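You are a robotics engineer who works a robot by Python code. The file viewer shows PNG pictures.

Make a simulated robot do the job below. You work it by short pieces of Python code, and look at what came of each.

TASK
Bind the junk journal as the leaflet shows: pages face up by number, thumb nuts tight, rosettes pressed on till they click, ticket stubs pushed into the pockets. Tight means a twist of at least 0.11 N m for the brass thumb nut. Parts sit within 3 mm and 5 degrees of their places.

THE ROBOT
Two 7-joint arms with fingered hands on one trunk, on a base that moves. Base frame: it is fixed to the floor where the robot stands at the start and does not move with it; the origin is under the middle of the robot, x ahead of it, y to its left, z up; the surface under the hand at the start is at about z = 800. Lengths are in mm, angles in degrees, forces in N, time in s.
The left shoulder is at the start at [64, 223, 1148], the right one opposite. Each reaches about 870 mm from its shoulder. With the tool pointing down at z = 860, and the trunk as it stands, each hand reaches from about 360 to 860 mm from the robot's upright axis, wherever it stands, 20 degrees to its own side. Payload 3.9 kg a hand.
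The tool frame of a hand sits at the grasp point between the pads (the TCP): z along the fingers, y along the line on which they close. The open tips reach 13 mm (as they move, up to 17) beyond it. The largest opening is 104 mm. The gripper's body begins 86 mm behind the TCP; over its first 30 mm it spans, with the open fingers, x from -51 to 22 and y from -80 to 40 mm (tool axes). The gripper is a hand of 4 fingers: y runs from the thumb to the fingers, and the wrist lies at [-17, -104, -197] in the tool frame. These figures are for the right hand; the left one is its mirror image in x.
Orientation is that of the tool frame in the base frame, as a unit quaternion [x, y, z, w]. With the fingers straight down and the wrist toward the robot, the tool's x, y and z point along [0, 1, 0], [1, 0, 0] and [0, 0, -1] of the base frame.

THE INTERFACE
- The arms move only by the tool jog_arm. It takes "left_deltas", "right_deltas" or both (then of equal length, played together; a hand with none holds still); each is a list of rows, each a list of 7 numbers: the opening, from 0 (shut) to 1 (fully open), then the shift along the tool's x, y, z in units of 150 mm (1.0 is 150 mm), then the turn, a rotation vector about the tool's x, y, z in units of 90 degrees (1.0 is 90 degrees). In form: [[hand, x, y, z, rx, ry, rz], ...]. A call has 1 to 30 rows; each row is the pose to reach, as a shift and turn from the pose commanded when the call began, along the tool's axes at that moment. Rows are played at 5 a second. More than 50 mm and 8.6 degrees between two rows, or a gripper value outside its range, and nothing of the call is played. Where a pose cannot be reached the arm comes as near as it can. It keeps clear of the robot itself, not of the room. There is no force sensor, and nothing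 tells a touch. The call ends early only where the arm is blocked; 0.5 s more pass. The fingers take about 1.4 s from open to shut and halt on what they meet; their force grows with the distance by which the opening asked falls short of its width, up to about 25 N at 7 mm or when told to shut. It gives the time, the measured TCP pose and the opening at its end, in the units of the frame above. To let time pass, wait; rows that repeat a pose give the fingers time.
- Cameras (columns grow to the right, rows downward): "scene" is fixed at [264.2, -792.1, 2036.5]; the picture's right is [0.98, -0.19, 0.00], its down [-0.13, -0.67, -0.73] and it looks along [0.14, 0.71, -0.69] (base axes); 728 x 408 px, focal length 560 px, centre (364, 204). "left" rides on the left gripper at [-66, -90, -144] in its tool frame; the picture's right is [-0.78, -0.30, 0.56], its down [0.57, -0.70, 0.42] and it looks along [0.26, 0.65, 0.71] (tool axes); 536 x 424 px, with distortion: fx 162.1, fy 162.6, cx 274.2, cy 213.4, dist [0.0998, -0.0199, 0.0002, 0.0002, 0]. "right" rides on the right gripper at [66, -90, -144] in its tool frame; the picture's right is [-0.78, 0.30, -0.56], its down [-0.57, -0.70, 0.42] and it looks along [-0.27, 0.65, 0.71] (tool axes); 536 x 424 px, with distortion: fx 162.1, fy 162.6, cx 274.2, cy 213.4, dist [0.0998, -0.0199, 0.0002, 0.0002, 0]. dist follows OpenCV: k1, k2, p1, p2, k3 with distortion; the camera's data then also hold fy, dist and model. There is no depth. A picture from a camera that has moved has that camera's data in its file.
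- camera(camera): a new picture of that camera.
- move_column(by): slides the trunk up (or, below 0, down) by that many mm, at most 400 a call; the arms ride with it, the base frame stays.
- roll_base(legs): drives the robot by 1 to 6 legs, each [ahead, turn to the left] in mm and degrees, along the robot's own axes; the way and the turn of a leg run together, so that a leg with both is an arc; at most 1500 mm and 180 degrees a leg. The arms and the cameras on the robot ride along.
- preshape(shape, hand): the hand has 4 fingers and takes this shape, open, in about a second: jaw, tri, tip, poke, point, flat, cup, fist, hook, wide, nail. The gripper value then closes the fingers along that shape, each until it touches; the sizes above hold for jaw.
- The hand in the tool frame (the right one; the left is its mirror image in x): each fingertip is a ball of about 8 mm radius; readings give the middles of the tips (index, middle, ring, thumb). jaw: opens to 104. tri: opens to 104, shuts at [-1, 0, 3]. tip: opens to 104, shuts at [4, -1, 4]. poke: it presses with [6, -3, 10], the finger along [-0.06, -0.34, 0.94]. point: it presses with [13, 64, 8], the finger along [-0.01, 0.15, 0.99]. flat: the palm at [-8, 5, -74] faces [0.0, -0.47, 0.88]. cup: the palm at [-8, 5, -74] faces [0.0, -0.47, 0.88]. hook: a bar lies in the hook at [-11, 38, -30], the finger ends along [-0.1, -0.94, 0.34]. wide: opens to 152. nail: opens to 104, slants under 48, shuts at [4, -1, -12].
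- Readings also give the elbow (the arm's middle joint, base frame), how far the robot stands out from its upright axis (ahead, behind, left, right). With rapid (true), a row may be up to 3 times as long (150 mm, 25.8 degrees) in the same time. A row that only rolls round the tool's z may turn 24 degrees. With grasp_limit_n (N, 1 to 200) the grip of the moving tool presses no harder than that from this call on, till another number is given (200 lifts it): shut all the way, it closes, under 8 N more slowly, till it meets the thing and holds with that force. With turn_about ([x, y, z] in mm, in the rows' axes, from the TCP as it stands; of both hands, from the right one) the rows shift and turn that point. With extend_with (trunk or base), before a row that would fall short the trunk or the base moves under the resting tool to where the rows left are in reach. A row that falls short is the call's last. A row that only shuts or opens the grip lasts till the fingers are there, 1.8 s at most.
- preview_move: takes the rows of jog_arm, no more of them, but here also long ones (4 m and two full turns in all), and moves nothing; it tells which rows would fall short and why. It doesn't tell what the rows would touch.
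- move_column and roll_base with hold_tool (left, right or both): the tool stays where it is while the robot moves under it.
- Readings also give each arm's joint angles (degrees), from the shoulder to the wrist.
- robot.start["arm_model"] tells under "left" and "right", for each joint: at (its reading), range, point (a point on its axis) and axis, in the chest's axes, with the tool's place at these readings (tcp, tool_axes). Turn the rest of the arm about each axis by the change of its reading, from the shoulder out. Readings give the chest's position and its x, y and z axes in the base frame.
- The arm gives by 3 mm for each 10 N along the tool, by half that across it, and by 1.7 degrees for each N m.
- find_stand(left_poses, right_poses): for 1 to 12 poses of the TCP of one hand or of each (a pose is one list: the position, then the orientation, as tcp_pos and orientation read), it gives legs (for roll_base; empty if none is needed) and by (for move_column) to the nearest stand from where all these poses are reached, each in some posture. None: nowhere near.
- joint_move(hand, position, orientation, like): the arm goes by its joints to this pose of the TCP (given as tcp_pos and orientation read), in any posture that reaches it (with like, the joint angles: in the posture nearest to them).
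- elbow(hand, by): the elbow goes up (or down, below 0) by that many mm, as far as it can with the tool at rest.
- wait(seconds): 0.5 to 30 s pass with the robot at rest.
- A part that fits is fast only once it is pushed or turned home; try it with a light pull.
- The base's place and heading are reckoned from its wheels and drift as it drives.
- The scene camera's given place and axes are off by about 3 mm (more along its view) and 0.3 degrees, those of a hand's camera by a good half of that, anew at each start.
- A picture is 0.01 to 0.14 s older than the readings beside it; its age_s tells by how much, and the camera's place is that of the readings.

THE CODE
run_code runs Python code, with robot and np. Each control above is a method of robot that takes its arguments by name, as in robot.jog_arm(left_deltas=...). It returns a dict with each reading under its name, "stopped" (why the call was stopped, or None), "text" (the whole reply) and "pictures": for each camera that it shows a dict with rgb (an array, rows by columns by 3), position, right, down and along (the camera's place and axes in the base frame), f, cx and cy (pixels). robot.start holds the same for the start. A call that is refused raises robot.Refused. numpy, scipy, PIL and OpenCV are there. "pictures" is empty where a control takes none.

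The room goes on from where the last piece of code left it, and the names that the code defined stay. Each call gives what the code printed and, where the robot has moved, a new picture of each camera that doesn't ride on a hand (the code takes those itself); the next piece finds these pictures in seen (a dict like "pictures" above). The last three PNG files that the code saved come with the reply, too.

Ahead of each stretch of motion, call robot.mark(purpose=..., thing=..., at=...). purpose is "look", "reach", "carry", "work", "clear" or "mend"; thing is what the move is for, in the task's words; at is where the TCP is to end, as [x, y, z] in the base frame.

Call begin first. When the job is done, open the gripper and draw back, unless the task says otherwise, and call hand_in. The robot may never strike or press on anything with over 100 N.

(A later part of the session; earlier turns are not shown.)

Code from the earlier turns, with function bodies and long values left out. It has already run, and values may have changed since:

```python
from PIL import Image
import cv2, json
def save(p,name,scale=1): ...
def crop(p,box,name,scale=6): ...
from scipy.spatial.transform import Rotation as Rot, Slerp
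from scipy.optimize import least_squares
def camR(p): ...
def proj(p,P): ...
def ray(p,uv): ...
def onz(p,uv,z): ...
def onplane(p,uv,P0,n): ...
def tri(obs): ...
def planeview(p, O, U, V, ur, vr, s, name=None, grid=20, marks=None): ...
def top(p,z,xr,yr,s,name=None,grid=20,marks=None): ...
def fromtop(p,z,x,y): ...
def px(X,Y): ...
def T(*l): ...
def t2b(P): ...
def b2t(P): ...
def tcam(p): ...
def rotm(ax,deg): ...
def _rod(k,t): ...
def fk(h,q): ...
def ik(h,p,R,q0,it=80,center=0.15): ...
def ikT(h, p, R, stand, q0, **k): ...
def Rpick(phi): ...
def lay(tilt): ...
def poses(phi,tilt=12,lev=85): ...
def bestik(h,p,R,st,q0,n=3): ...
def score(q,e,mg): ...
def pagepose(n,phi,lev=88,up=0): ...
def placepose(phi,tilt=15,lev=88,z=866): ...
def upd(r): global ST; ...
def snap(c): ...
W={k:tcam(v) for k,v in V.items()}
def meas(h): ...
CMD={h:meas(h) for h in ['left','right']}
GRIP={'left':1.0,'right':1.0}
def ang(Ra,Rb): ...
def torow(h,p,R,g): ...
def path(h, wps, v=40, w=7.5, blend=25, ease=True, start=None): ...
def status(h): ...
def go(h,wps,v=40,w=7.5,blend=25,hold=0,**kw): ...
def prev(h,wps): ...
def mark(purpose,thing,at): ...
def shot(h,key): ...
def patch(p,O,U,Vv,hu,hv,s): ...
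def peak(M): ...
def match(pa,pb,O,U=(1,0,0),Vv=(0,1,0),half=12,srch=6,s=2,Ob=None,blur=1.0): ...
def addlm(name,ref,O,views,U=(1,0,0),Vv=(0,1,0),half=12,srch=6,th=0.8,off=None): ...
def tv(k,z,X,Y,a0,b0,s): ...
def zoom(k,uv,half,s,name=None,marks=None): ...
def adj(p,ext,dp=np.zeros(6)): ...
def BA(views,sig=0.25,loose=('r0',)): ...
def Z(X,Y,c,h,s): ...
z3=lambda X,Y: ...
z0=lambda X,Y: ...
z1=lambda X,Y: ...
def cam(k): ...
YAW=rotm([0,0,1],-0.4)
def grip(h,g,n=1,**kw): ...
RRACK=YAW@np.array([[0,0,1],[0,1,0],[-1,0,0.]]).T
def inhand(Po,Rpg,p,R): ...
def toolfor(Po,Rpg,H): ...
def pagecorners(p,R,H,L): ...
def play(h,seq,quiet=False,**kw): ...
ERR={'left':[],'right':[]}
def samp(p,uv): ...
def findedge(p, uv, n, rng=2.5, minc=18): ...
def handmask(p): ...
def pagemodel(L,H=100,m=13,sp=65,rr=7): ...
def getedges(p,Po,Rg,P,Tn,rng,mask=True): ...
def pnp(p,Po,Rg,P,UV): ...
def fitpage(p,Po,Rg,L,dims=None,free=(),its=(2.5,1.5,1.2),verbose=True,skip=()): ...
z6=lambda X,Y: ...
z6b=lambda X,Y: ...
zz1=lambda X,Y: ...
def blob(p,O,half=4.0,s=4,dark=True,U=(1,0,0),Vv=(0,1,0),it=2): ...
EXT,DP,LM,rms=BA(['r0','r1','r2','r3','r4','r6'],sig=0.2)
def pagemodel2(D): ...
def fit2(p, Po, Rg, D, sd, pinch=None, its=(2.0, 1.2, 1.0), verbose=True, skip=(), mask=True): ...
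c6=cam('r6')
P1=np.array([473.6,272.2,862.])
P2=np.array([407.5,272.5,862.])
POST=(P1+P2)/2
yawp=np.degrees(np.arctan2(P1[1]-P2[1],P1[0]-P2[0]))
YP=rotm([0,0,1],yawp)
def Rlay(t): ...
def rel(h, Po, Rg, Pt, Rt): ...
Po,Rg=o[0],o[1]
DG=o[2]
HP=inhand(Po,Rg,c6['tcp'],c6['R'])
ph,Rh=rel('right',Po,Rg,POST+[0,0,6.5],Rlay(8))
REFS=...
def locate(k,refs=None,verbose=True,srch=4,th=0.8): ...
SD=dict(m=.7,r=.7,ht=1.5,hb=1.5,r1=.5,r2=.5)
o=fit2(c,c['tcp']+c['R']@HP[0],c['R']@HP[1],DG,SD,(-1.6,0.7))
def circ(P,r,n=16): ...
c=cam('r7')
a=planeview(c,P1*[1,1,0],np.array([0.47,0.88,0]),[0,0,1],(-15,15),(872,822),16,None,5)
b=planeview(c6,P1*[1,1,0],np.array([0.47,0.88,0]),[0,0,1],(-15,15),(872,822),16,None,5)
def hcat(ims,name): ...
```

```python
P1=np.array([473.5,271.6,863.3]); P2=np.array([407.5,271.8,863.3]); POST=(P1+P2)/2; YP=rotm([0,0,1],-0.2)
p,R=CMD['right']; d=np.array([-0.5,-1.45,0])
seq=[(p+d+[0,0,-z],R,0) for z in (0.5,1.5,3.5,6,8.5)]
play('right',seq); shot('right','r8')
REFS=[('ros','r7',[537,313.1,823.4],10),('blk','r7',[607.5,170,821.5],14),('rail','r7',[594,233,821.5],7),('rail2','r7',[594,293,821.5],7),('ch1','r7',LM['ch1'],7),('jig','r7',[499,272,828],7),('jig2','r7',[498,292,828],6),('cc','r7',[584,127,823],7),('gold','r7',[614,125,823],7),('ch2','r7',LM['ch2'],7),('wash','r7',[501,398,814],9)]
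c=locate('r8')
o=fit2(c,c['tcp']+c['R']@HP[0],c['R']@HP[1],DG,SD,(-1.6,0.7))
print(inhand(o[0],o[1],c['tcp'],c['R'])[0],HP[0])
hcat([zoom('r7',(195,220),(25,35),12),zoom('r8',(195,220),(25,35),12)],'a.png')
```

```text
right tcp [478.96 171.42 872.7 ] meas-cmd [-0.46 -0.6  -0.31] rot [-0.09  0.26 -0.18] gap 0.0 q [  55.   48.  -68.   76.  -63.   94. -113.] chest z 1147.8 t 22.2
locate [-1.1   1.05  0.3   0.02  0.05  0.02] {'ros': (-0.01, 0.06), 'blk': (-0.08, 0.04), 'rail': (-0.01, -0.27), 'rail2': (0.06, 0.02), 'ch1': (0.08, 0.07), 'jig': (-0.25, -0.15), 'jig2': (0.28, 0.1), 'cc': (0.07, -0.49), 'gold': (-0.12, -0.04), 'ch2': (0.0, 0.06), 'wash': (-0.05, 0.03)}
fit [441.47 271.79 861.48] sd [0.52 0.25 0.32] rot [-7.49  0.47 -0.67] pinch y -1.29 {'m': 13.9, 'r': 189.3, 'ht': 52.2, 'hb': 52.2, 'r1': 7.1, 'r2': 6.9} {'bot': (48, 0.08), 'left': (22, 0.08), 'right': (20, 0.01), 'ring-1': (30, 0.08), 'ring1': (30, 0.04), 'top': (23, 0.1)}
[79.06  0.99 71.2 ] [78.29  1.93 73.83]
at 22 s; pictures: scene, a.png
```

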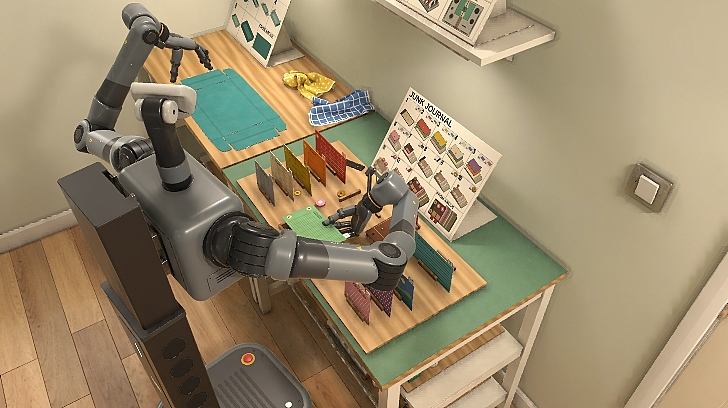

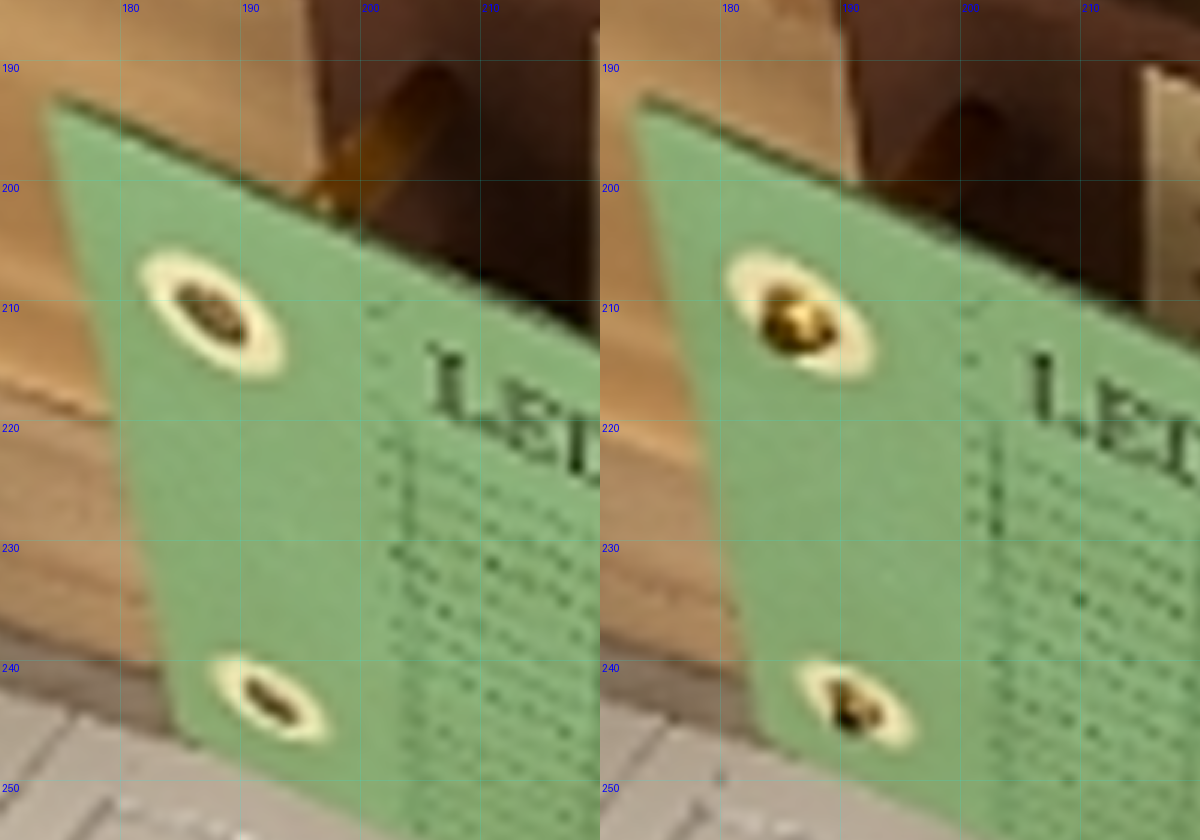

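```python
p,R=CMD['right']; d=np.array([0.6,0.8,0])
seq=[(p+d+[0,0,-z],R,0) for z in (2,5,8.5)]
play('right',seq,quiet=True)
p,R=CMD['right']
mark('clear','page 1 (green)',p-R[:,2]*40+[0,0,25])
grip('right',0.11)
shot('right','r9')
go('right',[(p-R[:,2]*32,R,0.11),(p-R[:,2]*45+[0,0,25],R,0.2)],v=14,blend=8)
shot('right','r10')
hcat([zoom('r9',(260,225),(110,95),3),zoom('r10',(260,260),(110,95),3)],'a.png')
```

```text
right tcp [481.39 172.58 869.4 ] meas-cmd [ 1.37 -0.23  4.89] rot [-0.21 -0.49 -0.1 ] gap 12.1 q [  56.   47.  -68.   75.  -64.   94. -114.] chest z 1147.5 t 24.6
[[7.7, 14.3, 4.1], [-11.4, 11.3, 3.0], [-31.3, 12.9, -0.5], [-0.2, -15.4, 2.4]]
right tcp [520.5  154.62 893.5 ] meas-cmd [-1.14 -1.81 -0.97] rot [0.15 0.11 0.01] gap 18.9 q [  59.   46.  -67.   67.  -62.  100. -118.] chest z 1147.4 t 26.3
at 26 s; pictures: scene, a.png
```

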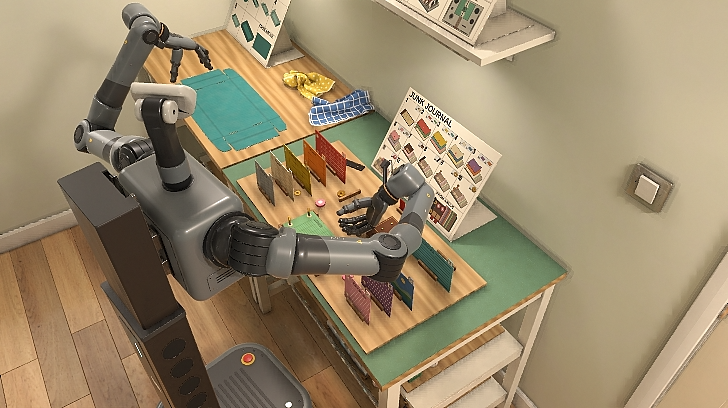

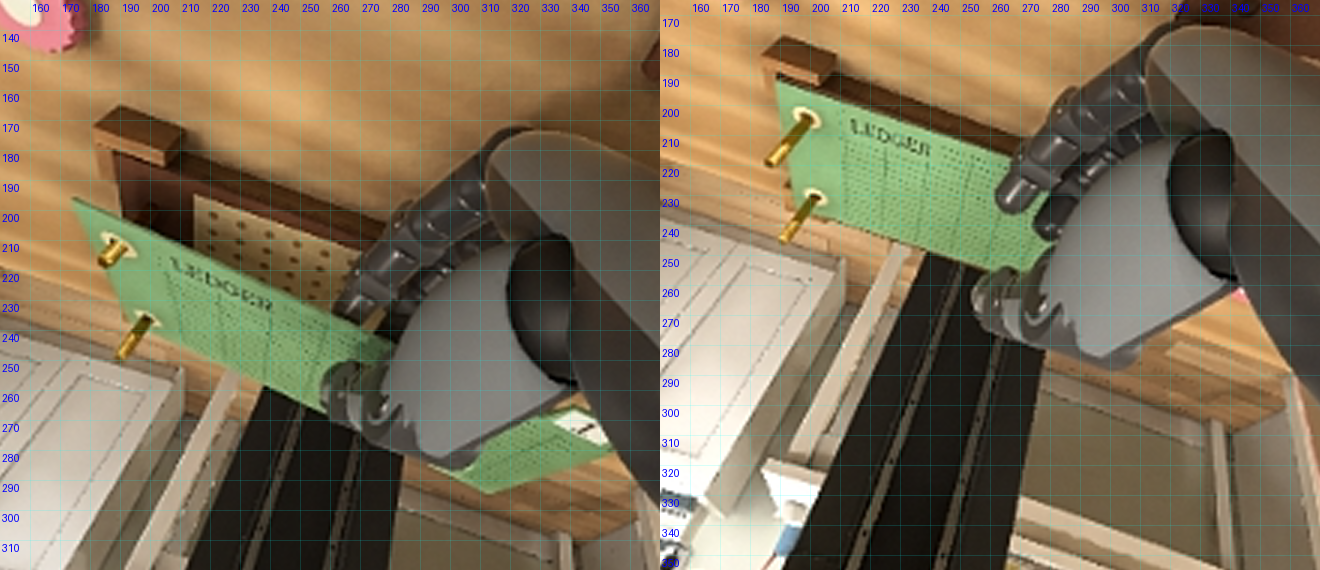

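```python
print(ERR['right'][-4:])
c=locate('r10'); c9=locate('r9',srch=5)
save(W['r9'],'a.png',2); top(c,822,(380,700),(20,430),3.2,'b.png',20)
crop(seen['scene'],(280,150,440,290),'c.png',7)
```

```text
[array([-0.46, -0.6 , -0.31, -0.09,  0.26, -0.18]), array([-0.63, -1.14,  1.69,  0.13,  0.18, -0.17]), array([ 1.37, -0.23,  4.89, -0.21, -0.49, -0.1 ]), array([-1.14, -1.81, -0.97,  0.15,  0.11,  0.01])]
locate [-1.14  0.73 -0.21 -0.03  0.01  0.04] {'ros': (-0.07, -0.08), 'blk': (-0.93, 0.87), 'rail': (-0.03, 1.34), 'rail2': (0.08, 0.19), 'jig': (-0.22, -0.23), 'jig2': (0.13, 0.01), 'gold': (-0.03, -0.21), 'ch2': (0.73, 0.06)}
locate [-0.35  1.18  0.38  0.04  0.04  0.02] {'ros': (-0.02, 0.01), 'blk': (-0.16, 0.03), 'rail': (-0.01, -0.05), 'rail2': (0.12, 0.25), 'ch1': (0.08, 0.1), 'jig': (-0.18, -0.09), 'jig2': (0.11, 0.12), 'cc': (0.24, -1.3), 'gold': (-0.28, -0.06), 'ch2': (0.03, -0.05), 'wash': (-0.37, -0.18)}
at 26 s; pictures: a.png, b.png, c.png
```

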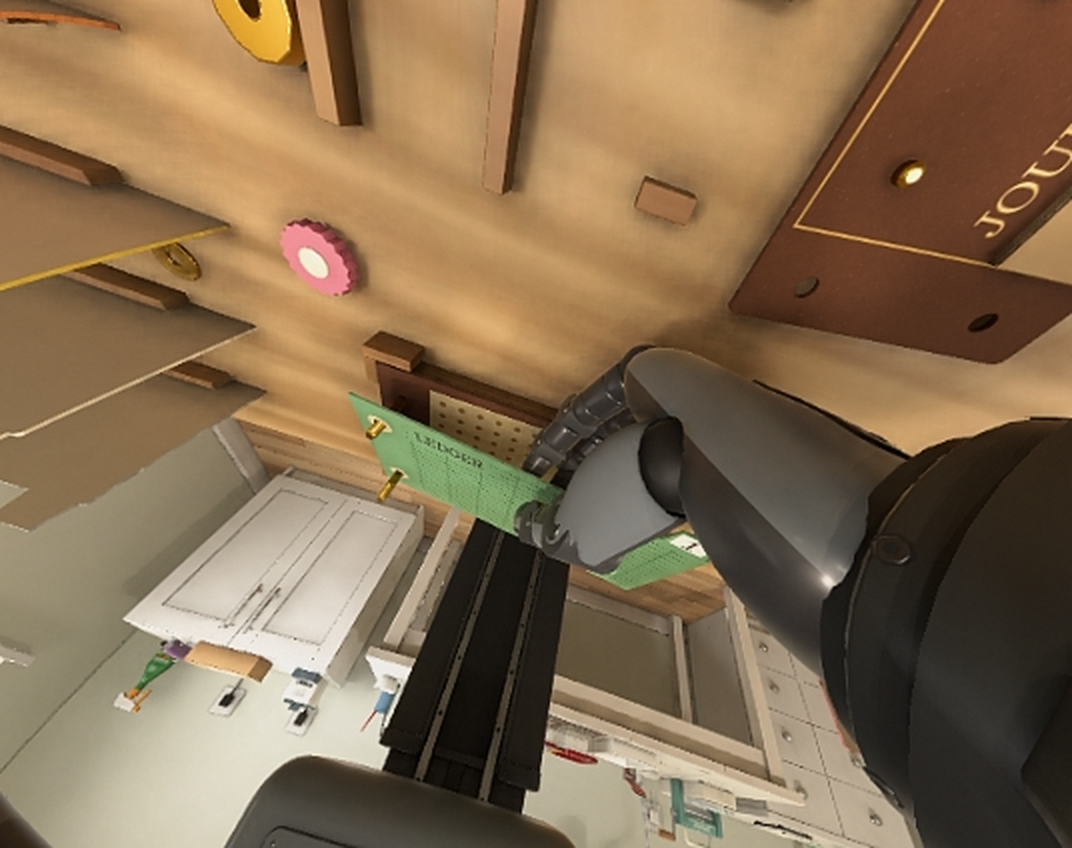

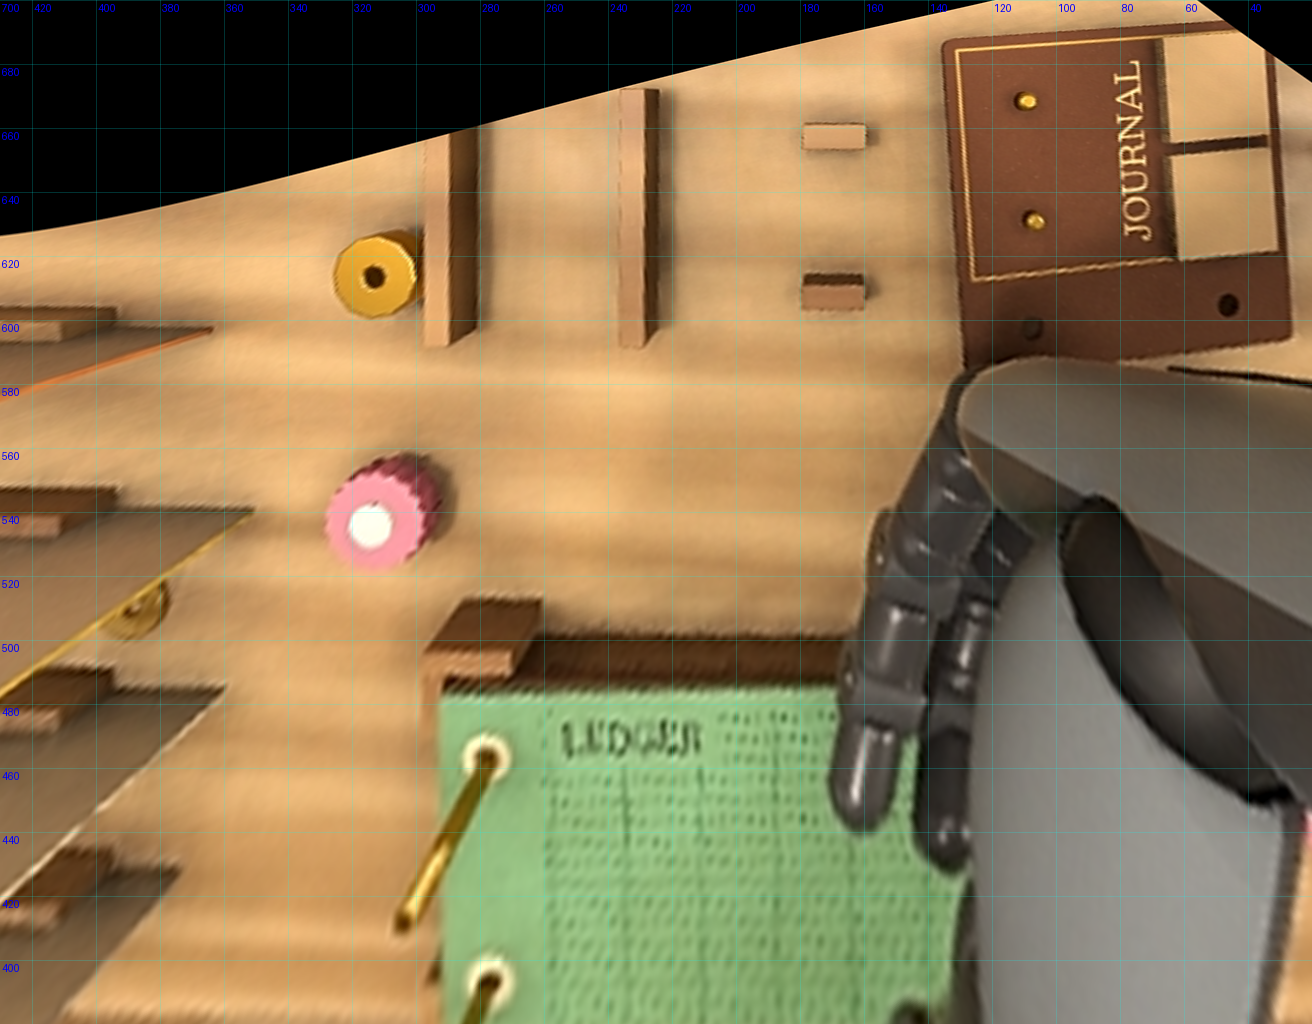

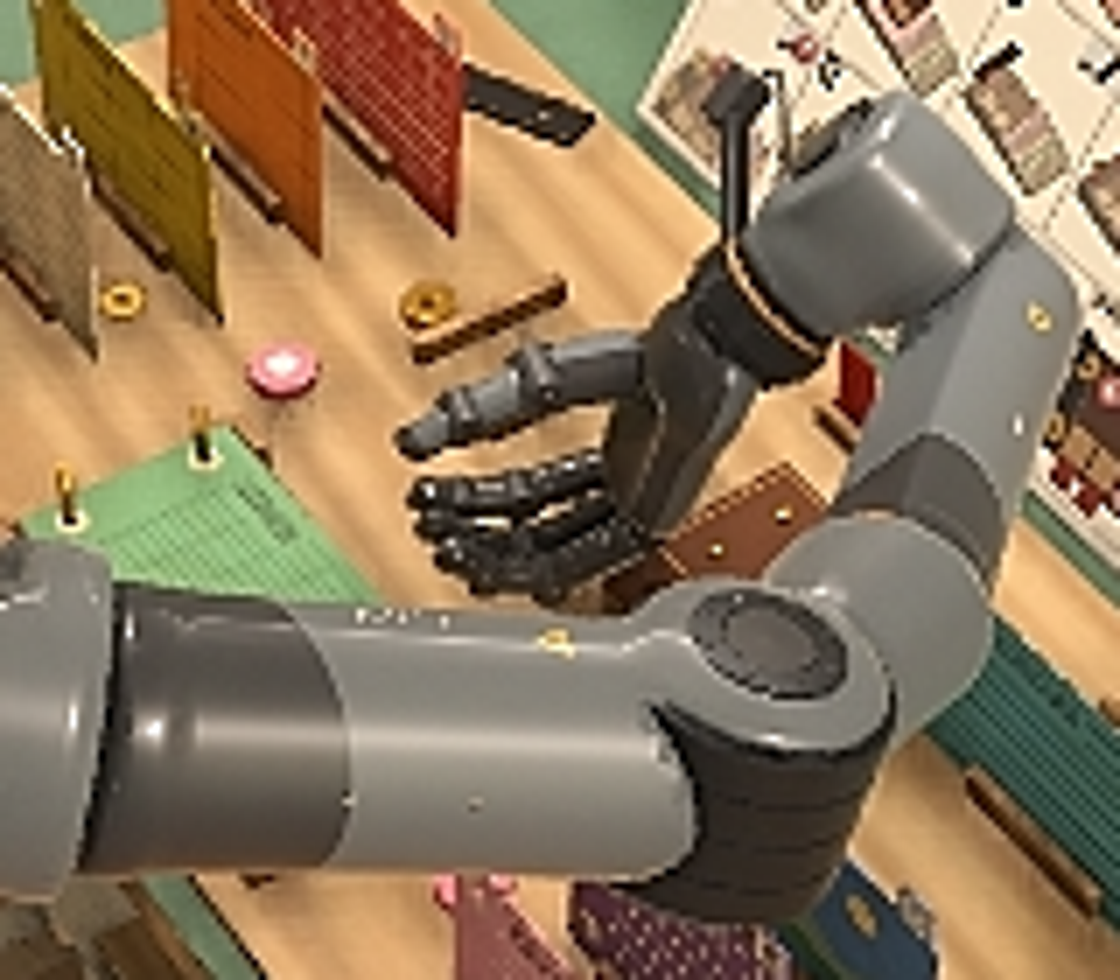

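```python
c1=cam('r1')
hcat([top(c1,813,(380,680),(340,580),2.6,None,20),top(c1,917,(380,680),(340,580),2.6,None,20)],'a.png')
c0=cam('r0')
hcat([top(c0,813,(380,680),(-200,40),2.6,None,20),top(c0,917,(380,680),(-200,40),2.6,None,20)],'b.png')
```

```text
at 26 s; pictures: a.png, b.png
```

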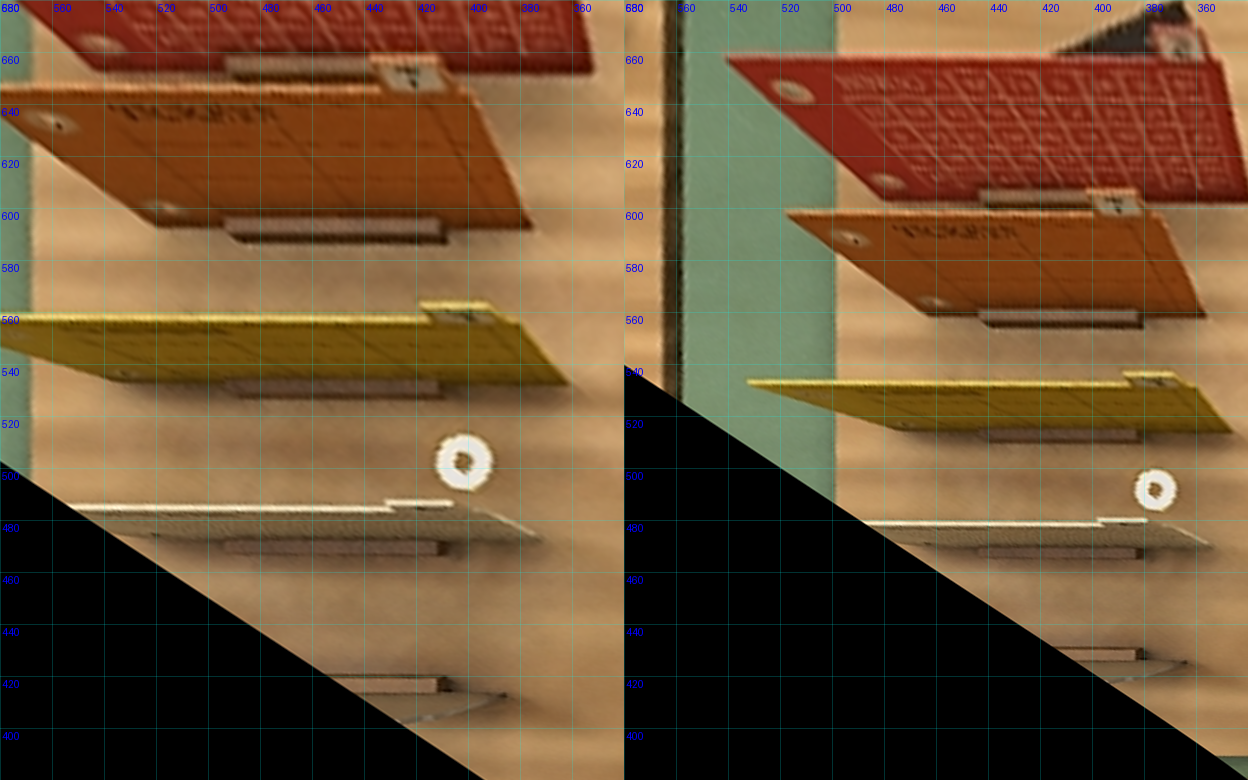

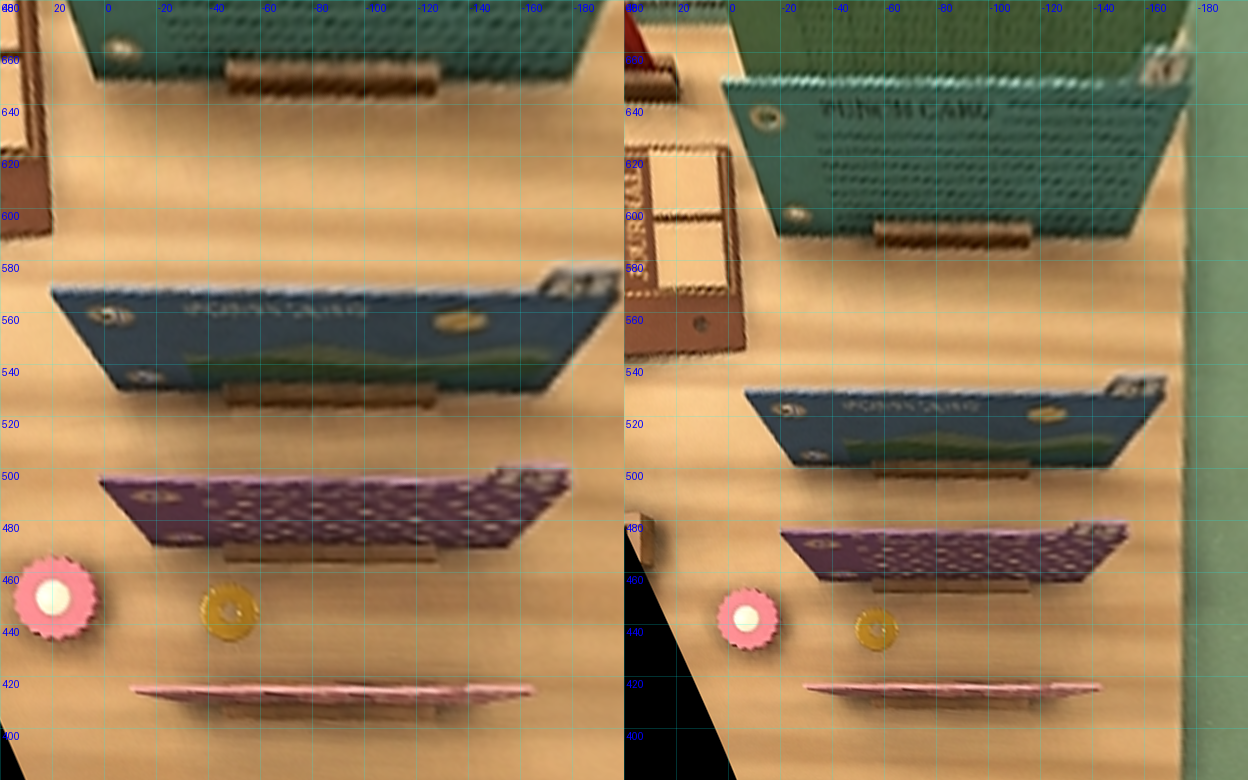

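```python
ORDER=['green','red','teal','yellow','blue','cream','orange','purple','grey','pink']
RK={'red':(652,447.5),'orange':(592.5,448),'yellow':(532.5,447),'cream':(472,448),'grey':(412,448),'teal':(649.5,-87.8),'blue':(529.5,-86.5),'purple':(469.5,-86.5),'pink':(409.5,-86.5)}
LEN={n:201.3-9.5*i for i,n in enumerate(ORDER)}
DONE=['green']
def boxes(excl=()):
    B={'board':([350,-210,700],[760,575,813]),'stack':([385,70,813],[503,297,829.5+2.2*len(DONE)]),'tickets':([716,55,813],[735,165,862]),'cover':([580,20,813],[692,138,828]),'leaf':([775,-30,800],[800,390,860]),'leaf2':([810,-30,860],[850,390,930]),'leaf3':([850,-30,930],[930,390,1070])}
    for n,(a,b) in RK.items():
        if n not in DONE and n not in excl:
            L=LEN[n]; B[n]=([a,b-L/2,813],[a+8,b+L/2,917]); B[n+'tab']=([a,b-L/2,813],[a+9,b-L/2+28,928])
    for i,P in enumerate((P1,P2)): B['post%d'%i]=(P-[3,3,33],P+[3,3,0])
    return B
HS=np.array([[7,8,4,8],[-11,8,4,8],[-30,8,0,8],[0,-9,3,8],[8,38,-40,11],[-11,50,-45,11],[-32,42,-45,11],[10,28,-85,14],[-11,28,-85,14],[-36,28,-85,14],[3,-30,-45,13],[0,-52,-100,25],[-14,-20,-115,38],[-17,-70,-155,40],[-17,-104,-197,55],[66,-90,-144,20]],float)
def dbox(P,b): 
    d=np.maximum(np.array(b[0])-P,P-np.array(b[1])); return np.where((d>0).any(-1),np.linalg.norm(np.maximum(d,0),axis=-1),d.max(-1))
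def clear(seq,held=None,excl=(),h='right',B=None,top=4,skipend=0):
    B=B or boxes(excl); out={}
    S=[(CMD[h][0],CMD[h][1],GRIP[h])]+list(seq) if False else list(seq)
    for i in range(len(S)-1-skipend):
        for t in (0,.33,.66,1):
            p=S[i][0]*(1-t)+S[i+1][0]*t; R=Slerp([0,1],Rot.from_matrix([S[i][1],S[i+1][1]]))(t).as_matrix(); g=S[i][2]
            Hs=HS.copy(); Hs[:3,1]+=52*g; Hs[3,1]-=52*g; Hs[4:7,1]+=18*g; Hs[10,1]-=25*g
            if h=='left': Hs[:,0]*=-1
            X=Hs[:,:3]@R.T+p
            for n,b in B.items():
                d=(dbox(X,b)-Hs[:,3]).min()
                if d<out.get(('hand',n),(1e9,))[0]: out['hand',n]=(round(float(d),1),i)
                if held is not None:
                    d=dbox(held@R.T+p,b).min()
                    if d<out.get(('held',n),(1e9,))[0] and not(n=='board' and i<2): out['held',n]=(round(float(d),1),i)
    print(sorted(out.items(),key=lambda x:x[1][0])[:top])
def pagepts(H,L):
    C=np.array([[x,y,0] for x in np.linspace(-52,52,14) for y in np.linspace(14,14-L,30)])
    return C@H[1].T+H[0]
HG=(HP[0].copy(),HP[1].copy()); HGN=inhand([709.5,-1.2,865],RRACK,np.array([708,-101,901]),YAW@Rpick(70))
def guessH(lev,phi):
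    R=YAW@Rpick(phi); Rg=RRACK@Rot.from_rotvec(np.radians([-4,5.4,1.5])).as_matrix()
    return R.T@(np.array([-1.5,0,0])+Rg@np.array([-39,lev,0])),R.T@Rg
print(guessH(100,70)[0],HG[0])
def plan(n,lev,phi,tilt):
    a,b=RK[n]; L=LEN[n]
    pg=np.array([a+4.5,b+L/2-14-lev,903.]); Rg=YAW@Rpick(phi); H=guessH(lev,phi)
    ph,Rh=toolfor(POST+[0,0,18],Rlay(tilt),H)
    return dict(n=n,pg=pg,Rg=Rg,H=H,ph=ph,Rh=Rh,L=L,tilt=tilt)
def mixR(Ra,Rb,t): return Slerp([0,1],Rot.from_matrix([Ra,Rb]))(t).as_matrix()
def reachpath(J,over=75):
    p,R=CMD['right']; pg,Rg=J['pg'],J['Rg']; top_=pg+[0,0,over]
    m=p+(top_-p)*0.3; m[2]=max(p[2]+60,975)
    return path('right',[(m,mixR(R,Rg,0.35),0.25),(top_,Rg,0.28),(pg,Rg,0.28)],v=40,w=7.5)
def carrypath(J,up=80,side=110,zt=128,f=0.15):
    pg,Rg=J['pg'],J['Rg']; sg=np.sign(J['ph'][1]-pg[1])
    m=pg+[-15,sg*side,zt]
    return path('right',[(pg+[0,0,up],Rg,0),(m,mixR(Rg,J['Rh'],f),0),(J['ph']+[8,0,30],mixR(Rg,J['Rh'],0.95),0),(J['ph'],J['Rh'],0)],v=40,w=7.5,start=(pg,Rg,0))
J=plan('red',100,70,12); s1=reachpath(J); s2=carrypath(J); print(len(s1),len(s2),J['ph'])
clear(s1,excl=['red']); clear(s2,pagepts(J['H'],J['L']),excl=['red'])
r=prev('right',(s1+s2)[::2][:30])
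```

```text
[78.58  1.64 73.03] [78.29  1.93 73.83]
14 16 [479.3  173.55 900.61]
[(('hand', 'orangetab'), (15.8, 12)), (('hand', 'orange'), (21.9, 12)), (('hand', 'cover'), (23.5, 0)), (('hand', 'board'), (38.0, 0))]
[(('held', 'yellowtab'), (-3.7, 7)), (('held', 'yellow'), (-0.4, 7)), (('held', 'orangetab'), (2.6, 5)), (('held', 'orange'), (12.5, 5))]
every row is in reach
right fingertips at the last pose, as now bent (base frame): [[379.0, 350.0, 895.0], [379.0, 331.0, 898.0], [383.0, 312.0, 900.0], [373.0, 344.0, 934.0]]
at 26 s; pictures: scene
```

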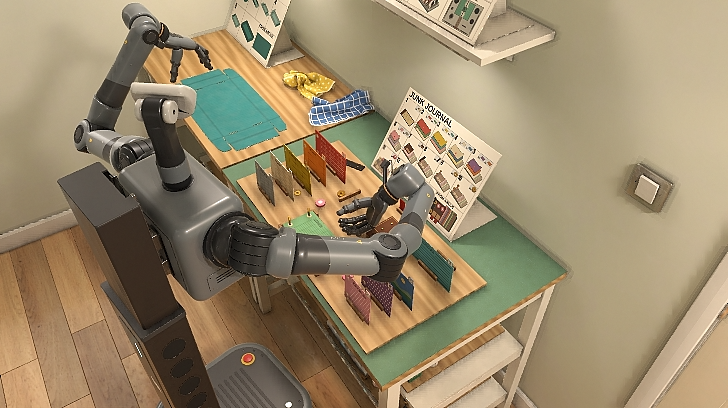

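```python
def carrypath(J,up=50,bm=None,zt=85,f=0.08,da=0):
    pg,Rg=J['pg'],J['Rg']; left=pg[1]>200
    if bm is None: bm=205 if left else 135
    m=np.array([pg[0]+da,bm,pg[2]+zt])
    return path('right',[(pg+[0,0,up],Rg,0),(m,mixR(Rg,J['Rh'],f),0),(J['ph']+[8,0,32],mixR(Rg,J['Rh'],0.93),0),(J['ph'],J['Rh'],0)],v=40,w=7.5,start=(pg,Rg,0))
s2=carrypath(J); print(len(s2)); clear(s2,pagepts(J['H'],J['L']),excl=['red'],top=6)
r=prev('right',(s1+s2)[::2][:30])
```

```text
18
[(('held', 'post0'), (17.0, 16)), (('held', 'post1'), (17.0, 16)), (('hand', 'stack'), (21.8, 16)), (('hand', 'board'), (34.6, 16)), (('hand', 'orangetab'), (37.7, 0)), (('hand', 'orange'), (39.5, 0))]
every row is in reach
right fingertips at the last pose, as now bent (base frame): [[379.0, 350.0, 896.0], [379.0, 331.0, 898.0], [383.0, 312.0, 900.0], [373.0, 344.0, 935.0]]
at 26 s; pictures: scene
```

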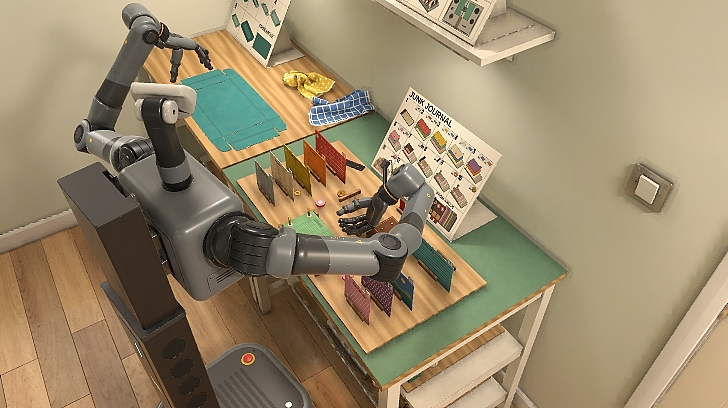

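```python
def pick(J,s1):
    k=ORDER.index(J['n'])+1
    mark('reach','page %d (%s)'%(k,J['n']),J['pg'])
    play('right',s1); shot('right',J['n']+'0'); grip('right',0); shot('right',J['n']+'1')
    hcat([zoom(J['n']+'0',(265,240),(110,95),3),zoom(J['n']+'1',(265,240),(110,95),3)],'a.png')
pick(J,s1)
```

```text
right tcp [655.96 427.38 902.8 ] meas-cmd [-0.54 -2.02 -0.2 ] rot [0.03 0.15 0.13] gap 26.6 q [  89.   18.  -80.   65. -123.   58.  -88.] chest z 1147.4 t 29.6
right tcp [656.45 428.05 901.4 ] meas-cmd [-0.05 -1.35 -1.6 ] rot [-0.22  0.12  0.12] gap 0.0 q [  89.   18.  -80.   65. -123.   58.  -88.] chest z 1147.4 t 31.3
[[6.8, 3.5, 4.1], [-11.0, 5.2, 1.9], [-30.0, 5.1, 0.4], [-1.7, -7.4, 1.9]]
at 31 s; pictures: scene, a.png
```

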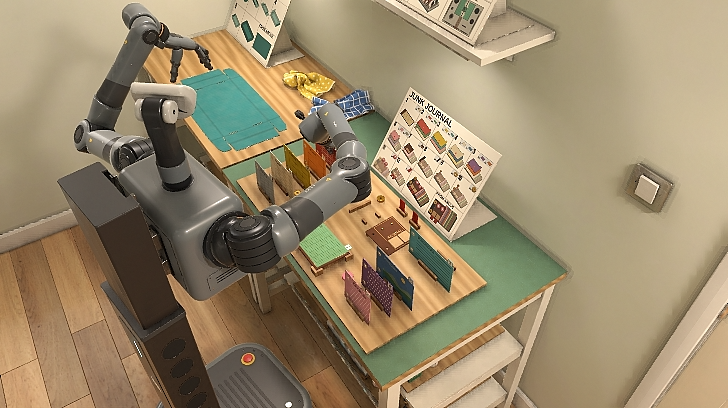

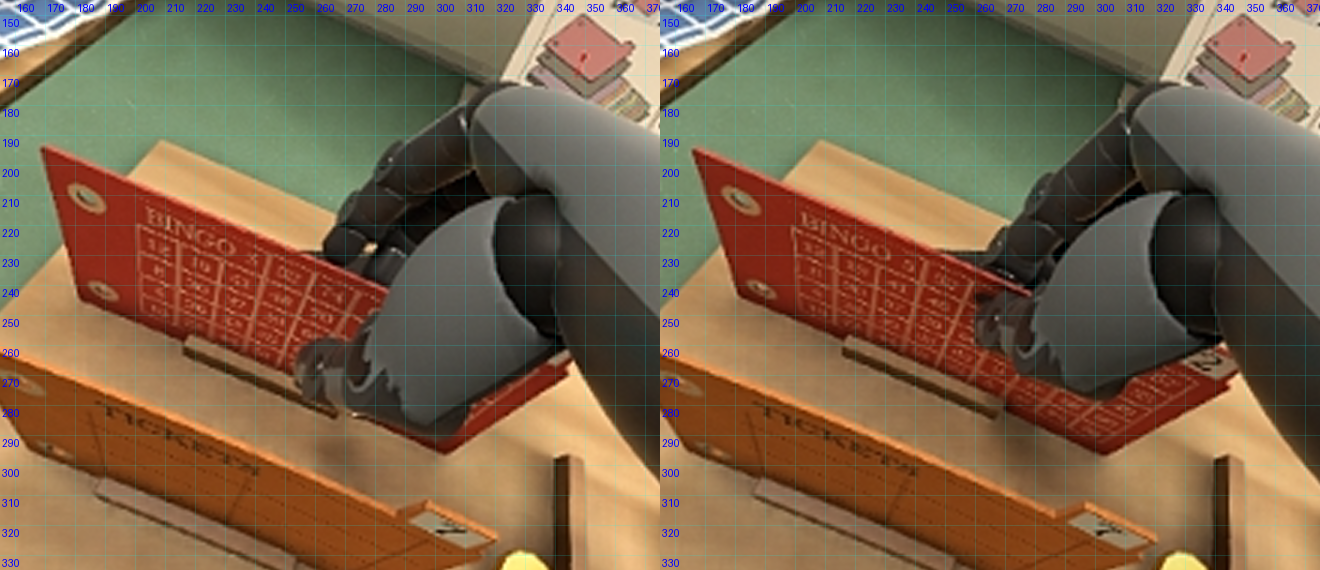

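```python
def findrings(c,Po,Rg,sr=12):
    out=[]
    for sx in(1,-1):
        O=Po+Rg[:,0]*33*sx; s=3
        A,ok=patch(c,O,Rg[:,1],Rg[:,0],sr+11,sr+11,s)
        yy,xx=(np.mgrid[:61,:61]-30)/s; rr=np.hypot(xx,yy); T=cv2.GaussianBlur(((rr>3.7)&(rr<7)).astype(np.float32),(0,0),3)
        g=(A[...,0]+A[...,1]).astype(np.float32)
        M=cv2.matchTemplate(g,T,cv2.TM_CCOEFF_NORMED); pk=peak(M); cc=(M.shape[0]-1)/2
        out.append(proj(c,O+(pk[0]-cc)/s*Rg[:,1]+(pk[1]-cc)/s*Rg[:,0]))
        if pk[2]<0.55: print('weak ring',sx,pk[2])
    return np.array(out)
def initpose(c,H,uv):
    Po=c['tcp']+c['R']@H[0]; Rg=c['R']@H[1]; piv=c['tcp']
    def m(x):
        Rr=Rot.from_rotvec(np.radians(x[3:])).as_matrix(); return piv+Rr@(Po-piv)+Rg@x[:3],Rr@Rg
    def f(x):
        P,R=m(x); return np.r_[((proj(c,np.array([P+33*R[:,0],P-33*R[:,0]]))-uv)/0.3).ravel(),x/[2,2,.5,3,3,2]]
    return m(least_squares(f,np.zeros(6)).x)
def measure(J,key,first=True,show=True):
    shot('right',key); c=locate(key,verbose=False); print('dp',DP[key])
    D=dict(DG); D.update(m=14,ht=52.3,hb=52.2,r1=7,r2=6.9,r=189.3-9.5*ORDER.index(J['n']))
    if first:
        uv=findrings(c,c['tcp']+c['R']@J['H'][0],c['R']@J['H'][1]); Po,Rg=initpose(c,J['H'],uv)
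        o=fit2(c,Po,Rg,D,SD,(-1.6,0.7),its=(3,2,1.2,1),verbose=False); Po,Rg=o[:2]
    else: Po,Rg=c['tcp']+c['R']@J['H'][0],c['R']@J['H'][1]
    o=fit2(c,Po,Rg,D,SD,(-1.6,0.7),its=(1.5,1,1))
    J['H']=inhand(o[0],o[1],c['tcp'],c['R']); J['Po'],J['Rp']=o[:2]; J['c']=c
    print('in hand',J['H'][0],'off',o[0]-POST)
    if show: zoom(key,(255,235),(100,75),6,'a.png',np.vstack([o[3],proj(c,circ(P1-[0,0,15],3)),proj(c,circ(P1-[0,0,25],3))]))
    return o
def carry(J,s2):
    mark('carry','page %d (%s)'%(ORDER.index(J['n'])+1,J['n']),J['ph']-[0,0,25])
    play('right',s2); return measure(J,J['n']+'2')
o=carry(J,s2)
```

```text
right tcp [478.42 174.56 899.6 ] meas-cmd [-0.88  1.01 -1.01] rot [ 0.08  0.16 -0.07] gap 0.0 q [  66.   51.  -79.   79.  -55.   92. -111.] chest z 1146.7 t 35.4
dp [-0.64  1.43  1.38  0.03  0.01  0.06]
fit [441.28 273.64 880.42] sd [0.49 0.22 0.33] rot [-12.01  -0.08  -0.59] pinch y -0.41 {'m': 13.9, 'r': 179.4, 'ht': 52.6, 'hb': 52.4, 'r1': 6.9, 'r2': 6.9} {'bot': (47, 0.09), 'left': (24, 0.1), 'right': (24, 0.02), 'ring-1': (30, 0.08), 'ring1': (29, 0.01), 'top': (23, 0.3)}
in hand [79.19  3.44 70.93] off [ 0.78  1.94 17.12]
at 35 s; pictures: scene, a.png
```

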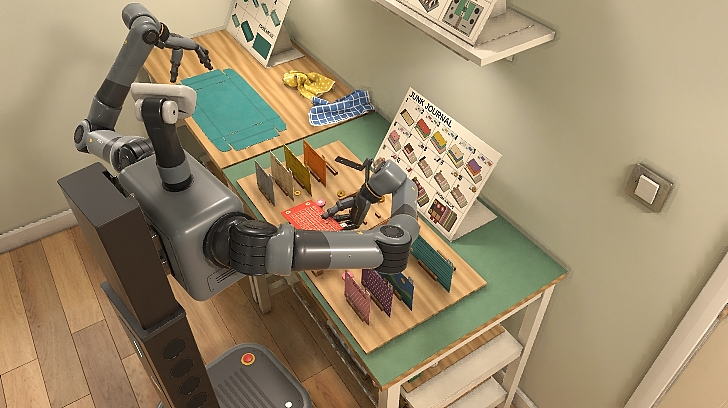

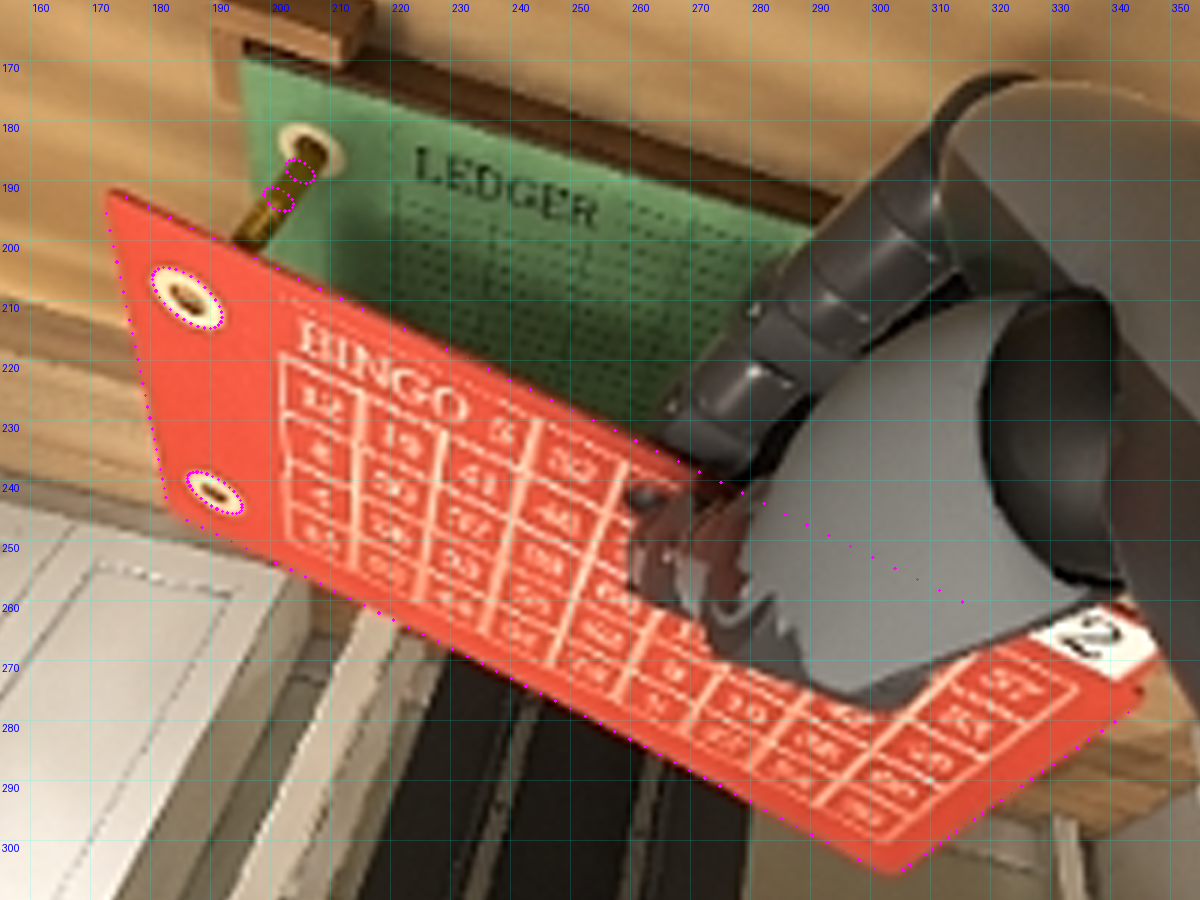

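```python
L_=[]
for k,p in W.items():
    if p.get('hand')=='right':
        L_.append(np.r_[p['R'].T@(p['position']-p['tcp']),np.degrees(Rot.from_matrix(p['R'].T@camR(p).T).as_rotvec())])
L_=np.array(L_); print(L_.mean(0),L_.std(0))
AIM=np.array([0.3,0,0])
def align(J,h=5.0):
    p,R=rel('right',J['Po'],J['Rp'],POST+AIM+[0,0,h],Rlay(J['tilt']))
    p0,R0=CMD['right']; d=p-p0
    play('right',[(p0+d*[.8,.8,.45],mixR(R0,R,.8),0),(p0+d*[1,1,.85],R,0),(p,R,0)])
    return measure(J,J['n']+'3',first=False,show=False)
o=align(J)
```

```text
[  65.38  -90.19 -143.44  -36.03   47.05  139.84] [0.9  1.06 0.91 0.14 0.09 0.06]
right tcp [478.68 172.83 888.4 ] meas-cmd [-0.85  0.96  0.02] rot [ 0.04 -0.13  0.08] gap 0.0 q [  65.   50.  -80.   78.  -56.   92. -112.] chest z 1146.7 t 37.1
dp [-1.64 -0.12  0.16 -0.03  0.   -0.01]
fit [439.1  272.22 868.28] sd [0.51 0.22 0.34] rot [-12.13  -0.28   0.07] pinch y -1.44 {'m': 14.1, 'r': 180.3, 'ht': 53.4, 'hb': 52.3, 'r1': 6.9, 'r2': 6.8} {'bot': (47, 0.09), 'left': (24, 0.03), 'right': (24, 0.07), 'ring-1': (30, 0.07), 'ring1': (30, 0.06), 'top': (23, 0.29)}
in hand [80.84  2.56 72.23] off [-1.4   0.52  4.98]
at 37 s; pictures: scene
```

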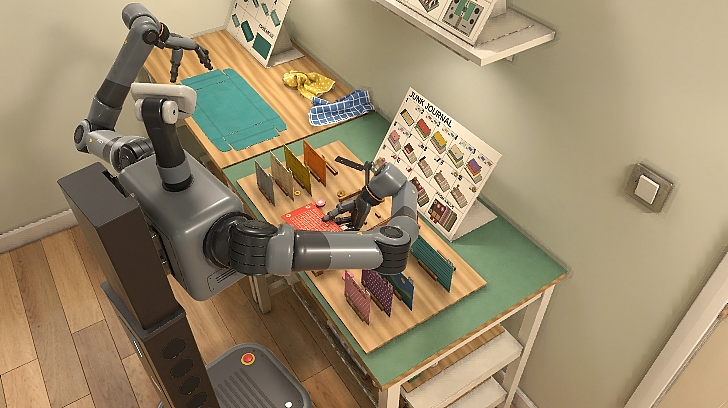

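```python
CT={'right':(np.array([66,-90,-144.]),Rot.from_rotvec(np.radians(L_.mean(0)[3:])).as_matrix())}
Mx=np.diag([-1,1,1.]); CT['left']=(np.array([-66,-90,-144.]),Mx@CT['right'][1]@Mx)
print(CT['left'][1].T)
def fuse(p,move=True):
    t,Rc=CT[p['hand']]
    if move:
        pos=(p['position']+p['tcp']+p['R']@t)/2; Rm=mixR(camR(p).T,p['R']@Rc,0.5)
        p['position']=pos; p['right'],p['down'],p['along']=Rm.T
    p['R']=camR(p).T@Rc.T; p['tcp']=p['position']-p['R']@t
for k,p in W.items():
    if p.get('hand')=='right': fuse(p,move=k.startswith('red'))
for k in ['red2','red3']: del DP[k]
def shot(h,key):
    r=upd(robot.camera(camera=h)); p=tcam(r['pictures'][h])
    if h!='scene': p['tcp'],p['R']=meas(h); p['hand']=h; p['cmd']=CMD[h]; fuse(p)
    W[key]=p; return p
def cam(k):
    dp=DP.get(k,np.zeros(6)); c=adj(W[k],EXT if W[k].get('hand','right')=='right' else EXTL,dp)
    if 'tcp' in c: c['tcp']=W[k]['tcp']+dp[:3]+np.cross(np.radians(dp[3:]),W[k]['tcp']-W[k]['position']); c['R']=Rot.from_rotvec(np.radians(dp[3:])).as_matrix()@W[k]['R']
    return c
EXTL=np.zeros(6)
for k in ['r6','r7','r8','red2','red3']:
    c=locate(k) if k.startswith('red') else cam(k)
    D=dict(DG); D.update(m=14,ht=52.3,hb=52.2,r1=7,r2=6.9,r=189.3-9.5*k.startswith('red'))
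    H=J['H'] if k.startswith('red') else HG
    uv=findrings(c,c['tcp']+c['R']@H[0],c['R']@H[1]); Po,Rg=initpose(c,H,uv)
    o=fit2(c,Po,Rg,D,SD,None,its=(3,2,1,1)); print('   ',k,inhand(o[0],o[1],c['tcp'],c['R'])[0],'tcp-cmd',c['tcp']-W[k]['cmd'][0])
```

```text
[[-0.78 -0.3   0.56]
 [ 0.57 -0.7   0.42]
 [ 0.27  0.65  0.71]]
fit [432.74 221.22 892.02] sd [0.59 0.2  0.35] rot [-18.81   5.36   0.64] pinch y -1.86 {'m': 14.0, 'r': 189.7, 'ht': 53.8, 'hb': 52.1, 'r1': 7.0, 'r2': 6.9} {'bot': (49, 0.1), 'left': (24, 0.1), 'right': (22, 0.0), 'ring-1': (28, 0.1), 'ring1': (28, 0.09), 'top': (23, 0.21)}
    r6 [79.26  1.65 72.17] tcp-cmd [-2.51 -0.79 -0.57]
fit [440.9  273.32 868.13] sd [0.55 0.27 0.35] rot [-8.1   0.32 -0.22] pinch y -1.83 {'m': 13.9, 'r': 189.8, 'ht': 52.4, 'hb': 52.5, 'r1': 7.0, 'r2': 6.9} {'bot': (48, 0.02), 'left': (23, 0.02), 'right': (22, 0.01), 'ring-1': (28, 0.09), 'ring1': (27, 0.01), 'top': (23, 0.17)}
    r7 [79.2  1.6 72.1] tcp-cmd [-1.71  0.21 -1.07]
weak ring 1 0.45134586
weak ring -1 0.47376445
fit [441.45 271.81 861.45] sd [0.57 0.28 0.35] rot [-7.47  0.48 -0.7 ] pinch y -2.11 {'m': 13.9, 'r': 189.4, 'ht': 52.2, 'hb': 52.2, 'r1': 7.1, 'r2': 6.9} {'bot': (48, 0.1), 'left': (22, 0.1), 'right': (20, 0.08), 'ring-1': (30, 0.09), 'ring1': (30, 0.01), 'top': (23, 0.1)}
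    r8 [79.91  0.22 71.09] tcp-cmd [-1.81 -0.27 -0.68]
locate [-0.84  0.24  0.73  0.02  0.01  0.06] {'ros': (0.41, 0.14), 'blk': (1.12, -0.0), 'rail': (-0.03, -0.13), 'rail2': (-0.4, -0.01), 'ch1': (-0.18, 0.24), 'jig': (-0.21, -0.01), 'jig2': (0.19, 0.06), 'cc': (0.42, 1.76), 'gold': (0.02, 0.02), 'ch2': (-0.01, -0.12), 'wash': (0.01, -0.63)}
fit [440.88 273.89 880.27] sd [0.53 0.24 0.36] rot [-12.01   0.03  -0.57] pinch y -2.19 {'m': 14.0, 'r': 179.8, 'ht': 52.6, 'hb': 52.4, 'r1': 7.0, 'r2': 7.0} {'bot': (47, 0.1), 'left': (24, 0.09), 'right': (24, 0.09), 'ring-1': (30, 0.08), 'ring1': (29, 0.02), 'top': (23, 0.28)}
    red2 [81.54  1.77 71.68] tcp-cmd [-1.95 -0.1  -1.06]
locate [-1.36 -0.31  0.02 -0.01  0.    0.  ] {'ros': (0.45, 0.13), 'blk': (1.33, 0.03), 'rail': (-0.02, 0.03), 'rail2': (-0.13, -0.18), 'ch1': (-0.14, 0.35), 'jig': (-0.14, -0.03), 'jig2': (0.31, 0.13), 'cc': (0.57, 1.48), 'gold': (0.03, -0.03), 'ch2': (-0.03, -0.1), 'wash': (0.05, -0.52)}
fit [439.18 272.35 868.41] sd [0.55 0.24 0.37] rot [-12.17  -0.24   0.07] pinch y -2.14 {'m': 14.0, 'r': 180.2, 'ht': 53.7, 'hb': 52.2, 'r1': 7.0, 'r2': 6.9} {'bot': (47, 0.09), 'left': (24, 0.09), 'right': (24, 0.1), 'ring-1': (30, 0.1), 'ring1': (30, 0.05), 'top': (23, 0.24)}
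    red3 [81.14  2.04 72.74] tcp-cmd [-1.97  0.4  -0.21]
at 37 s; pictures: none, as the robot has not moved
```

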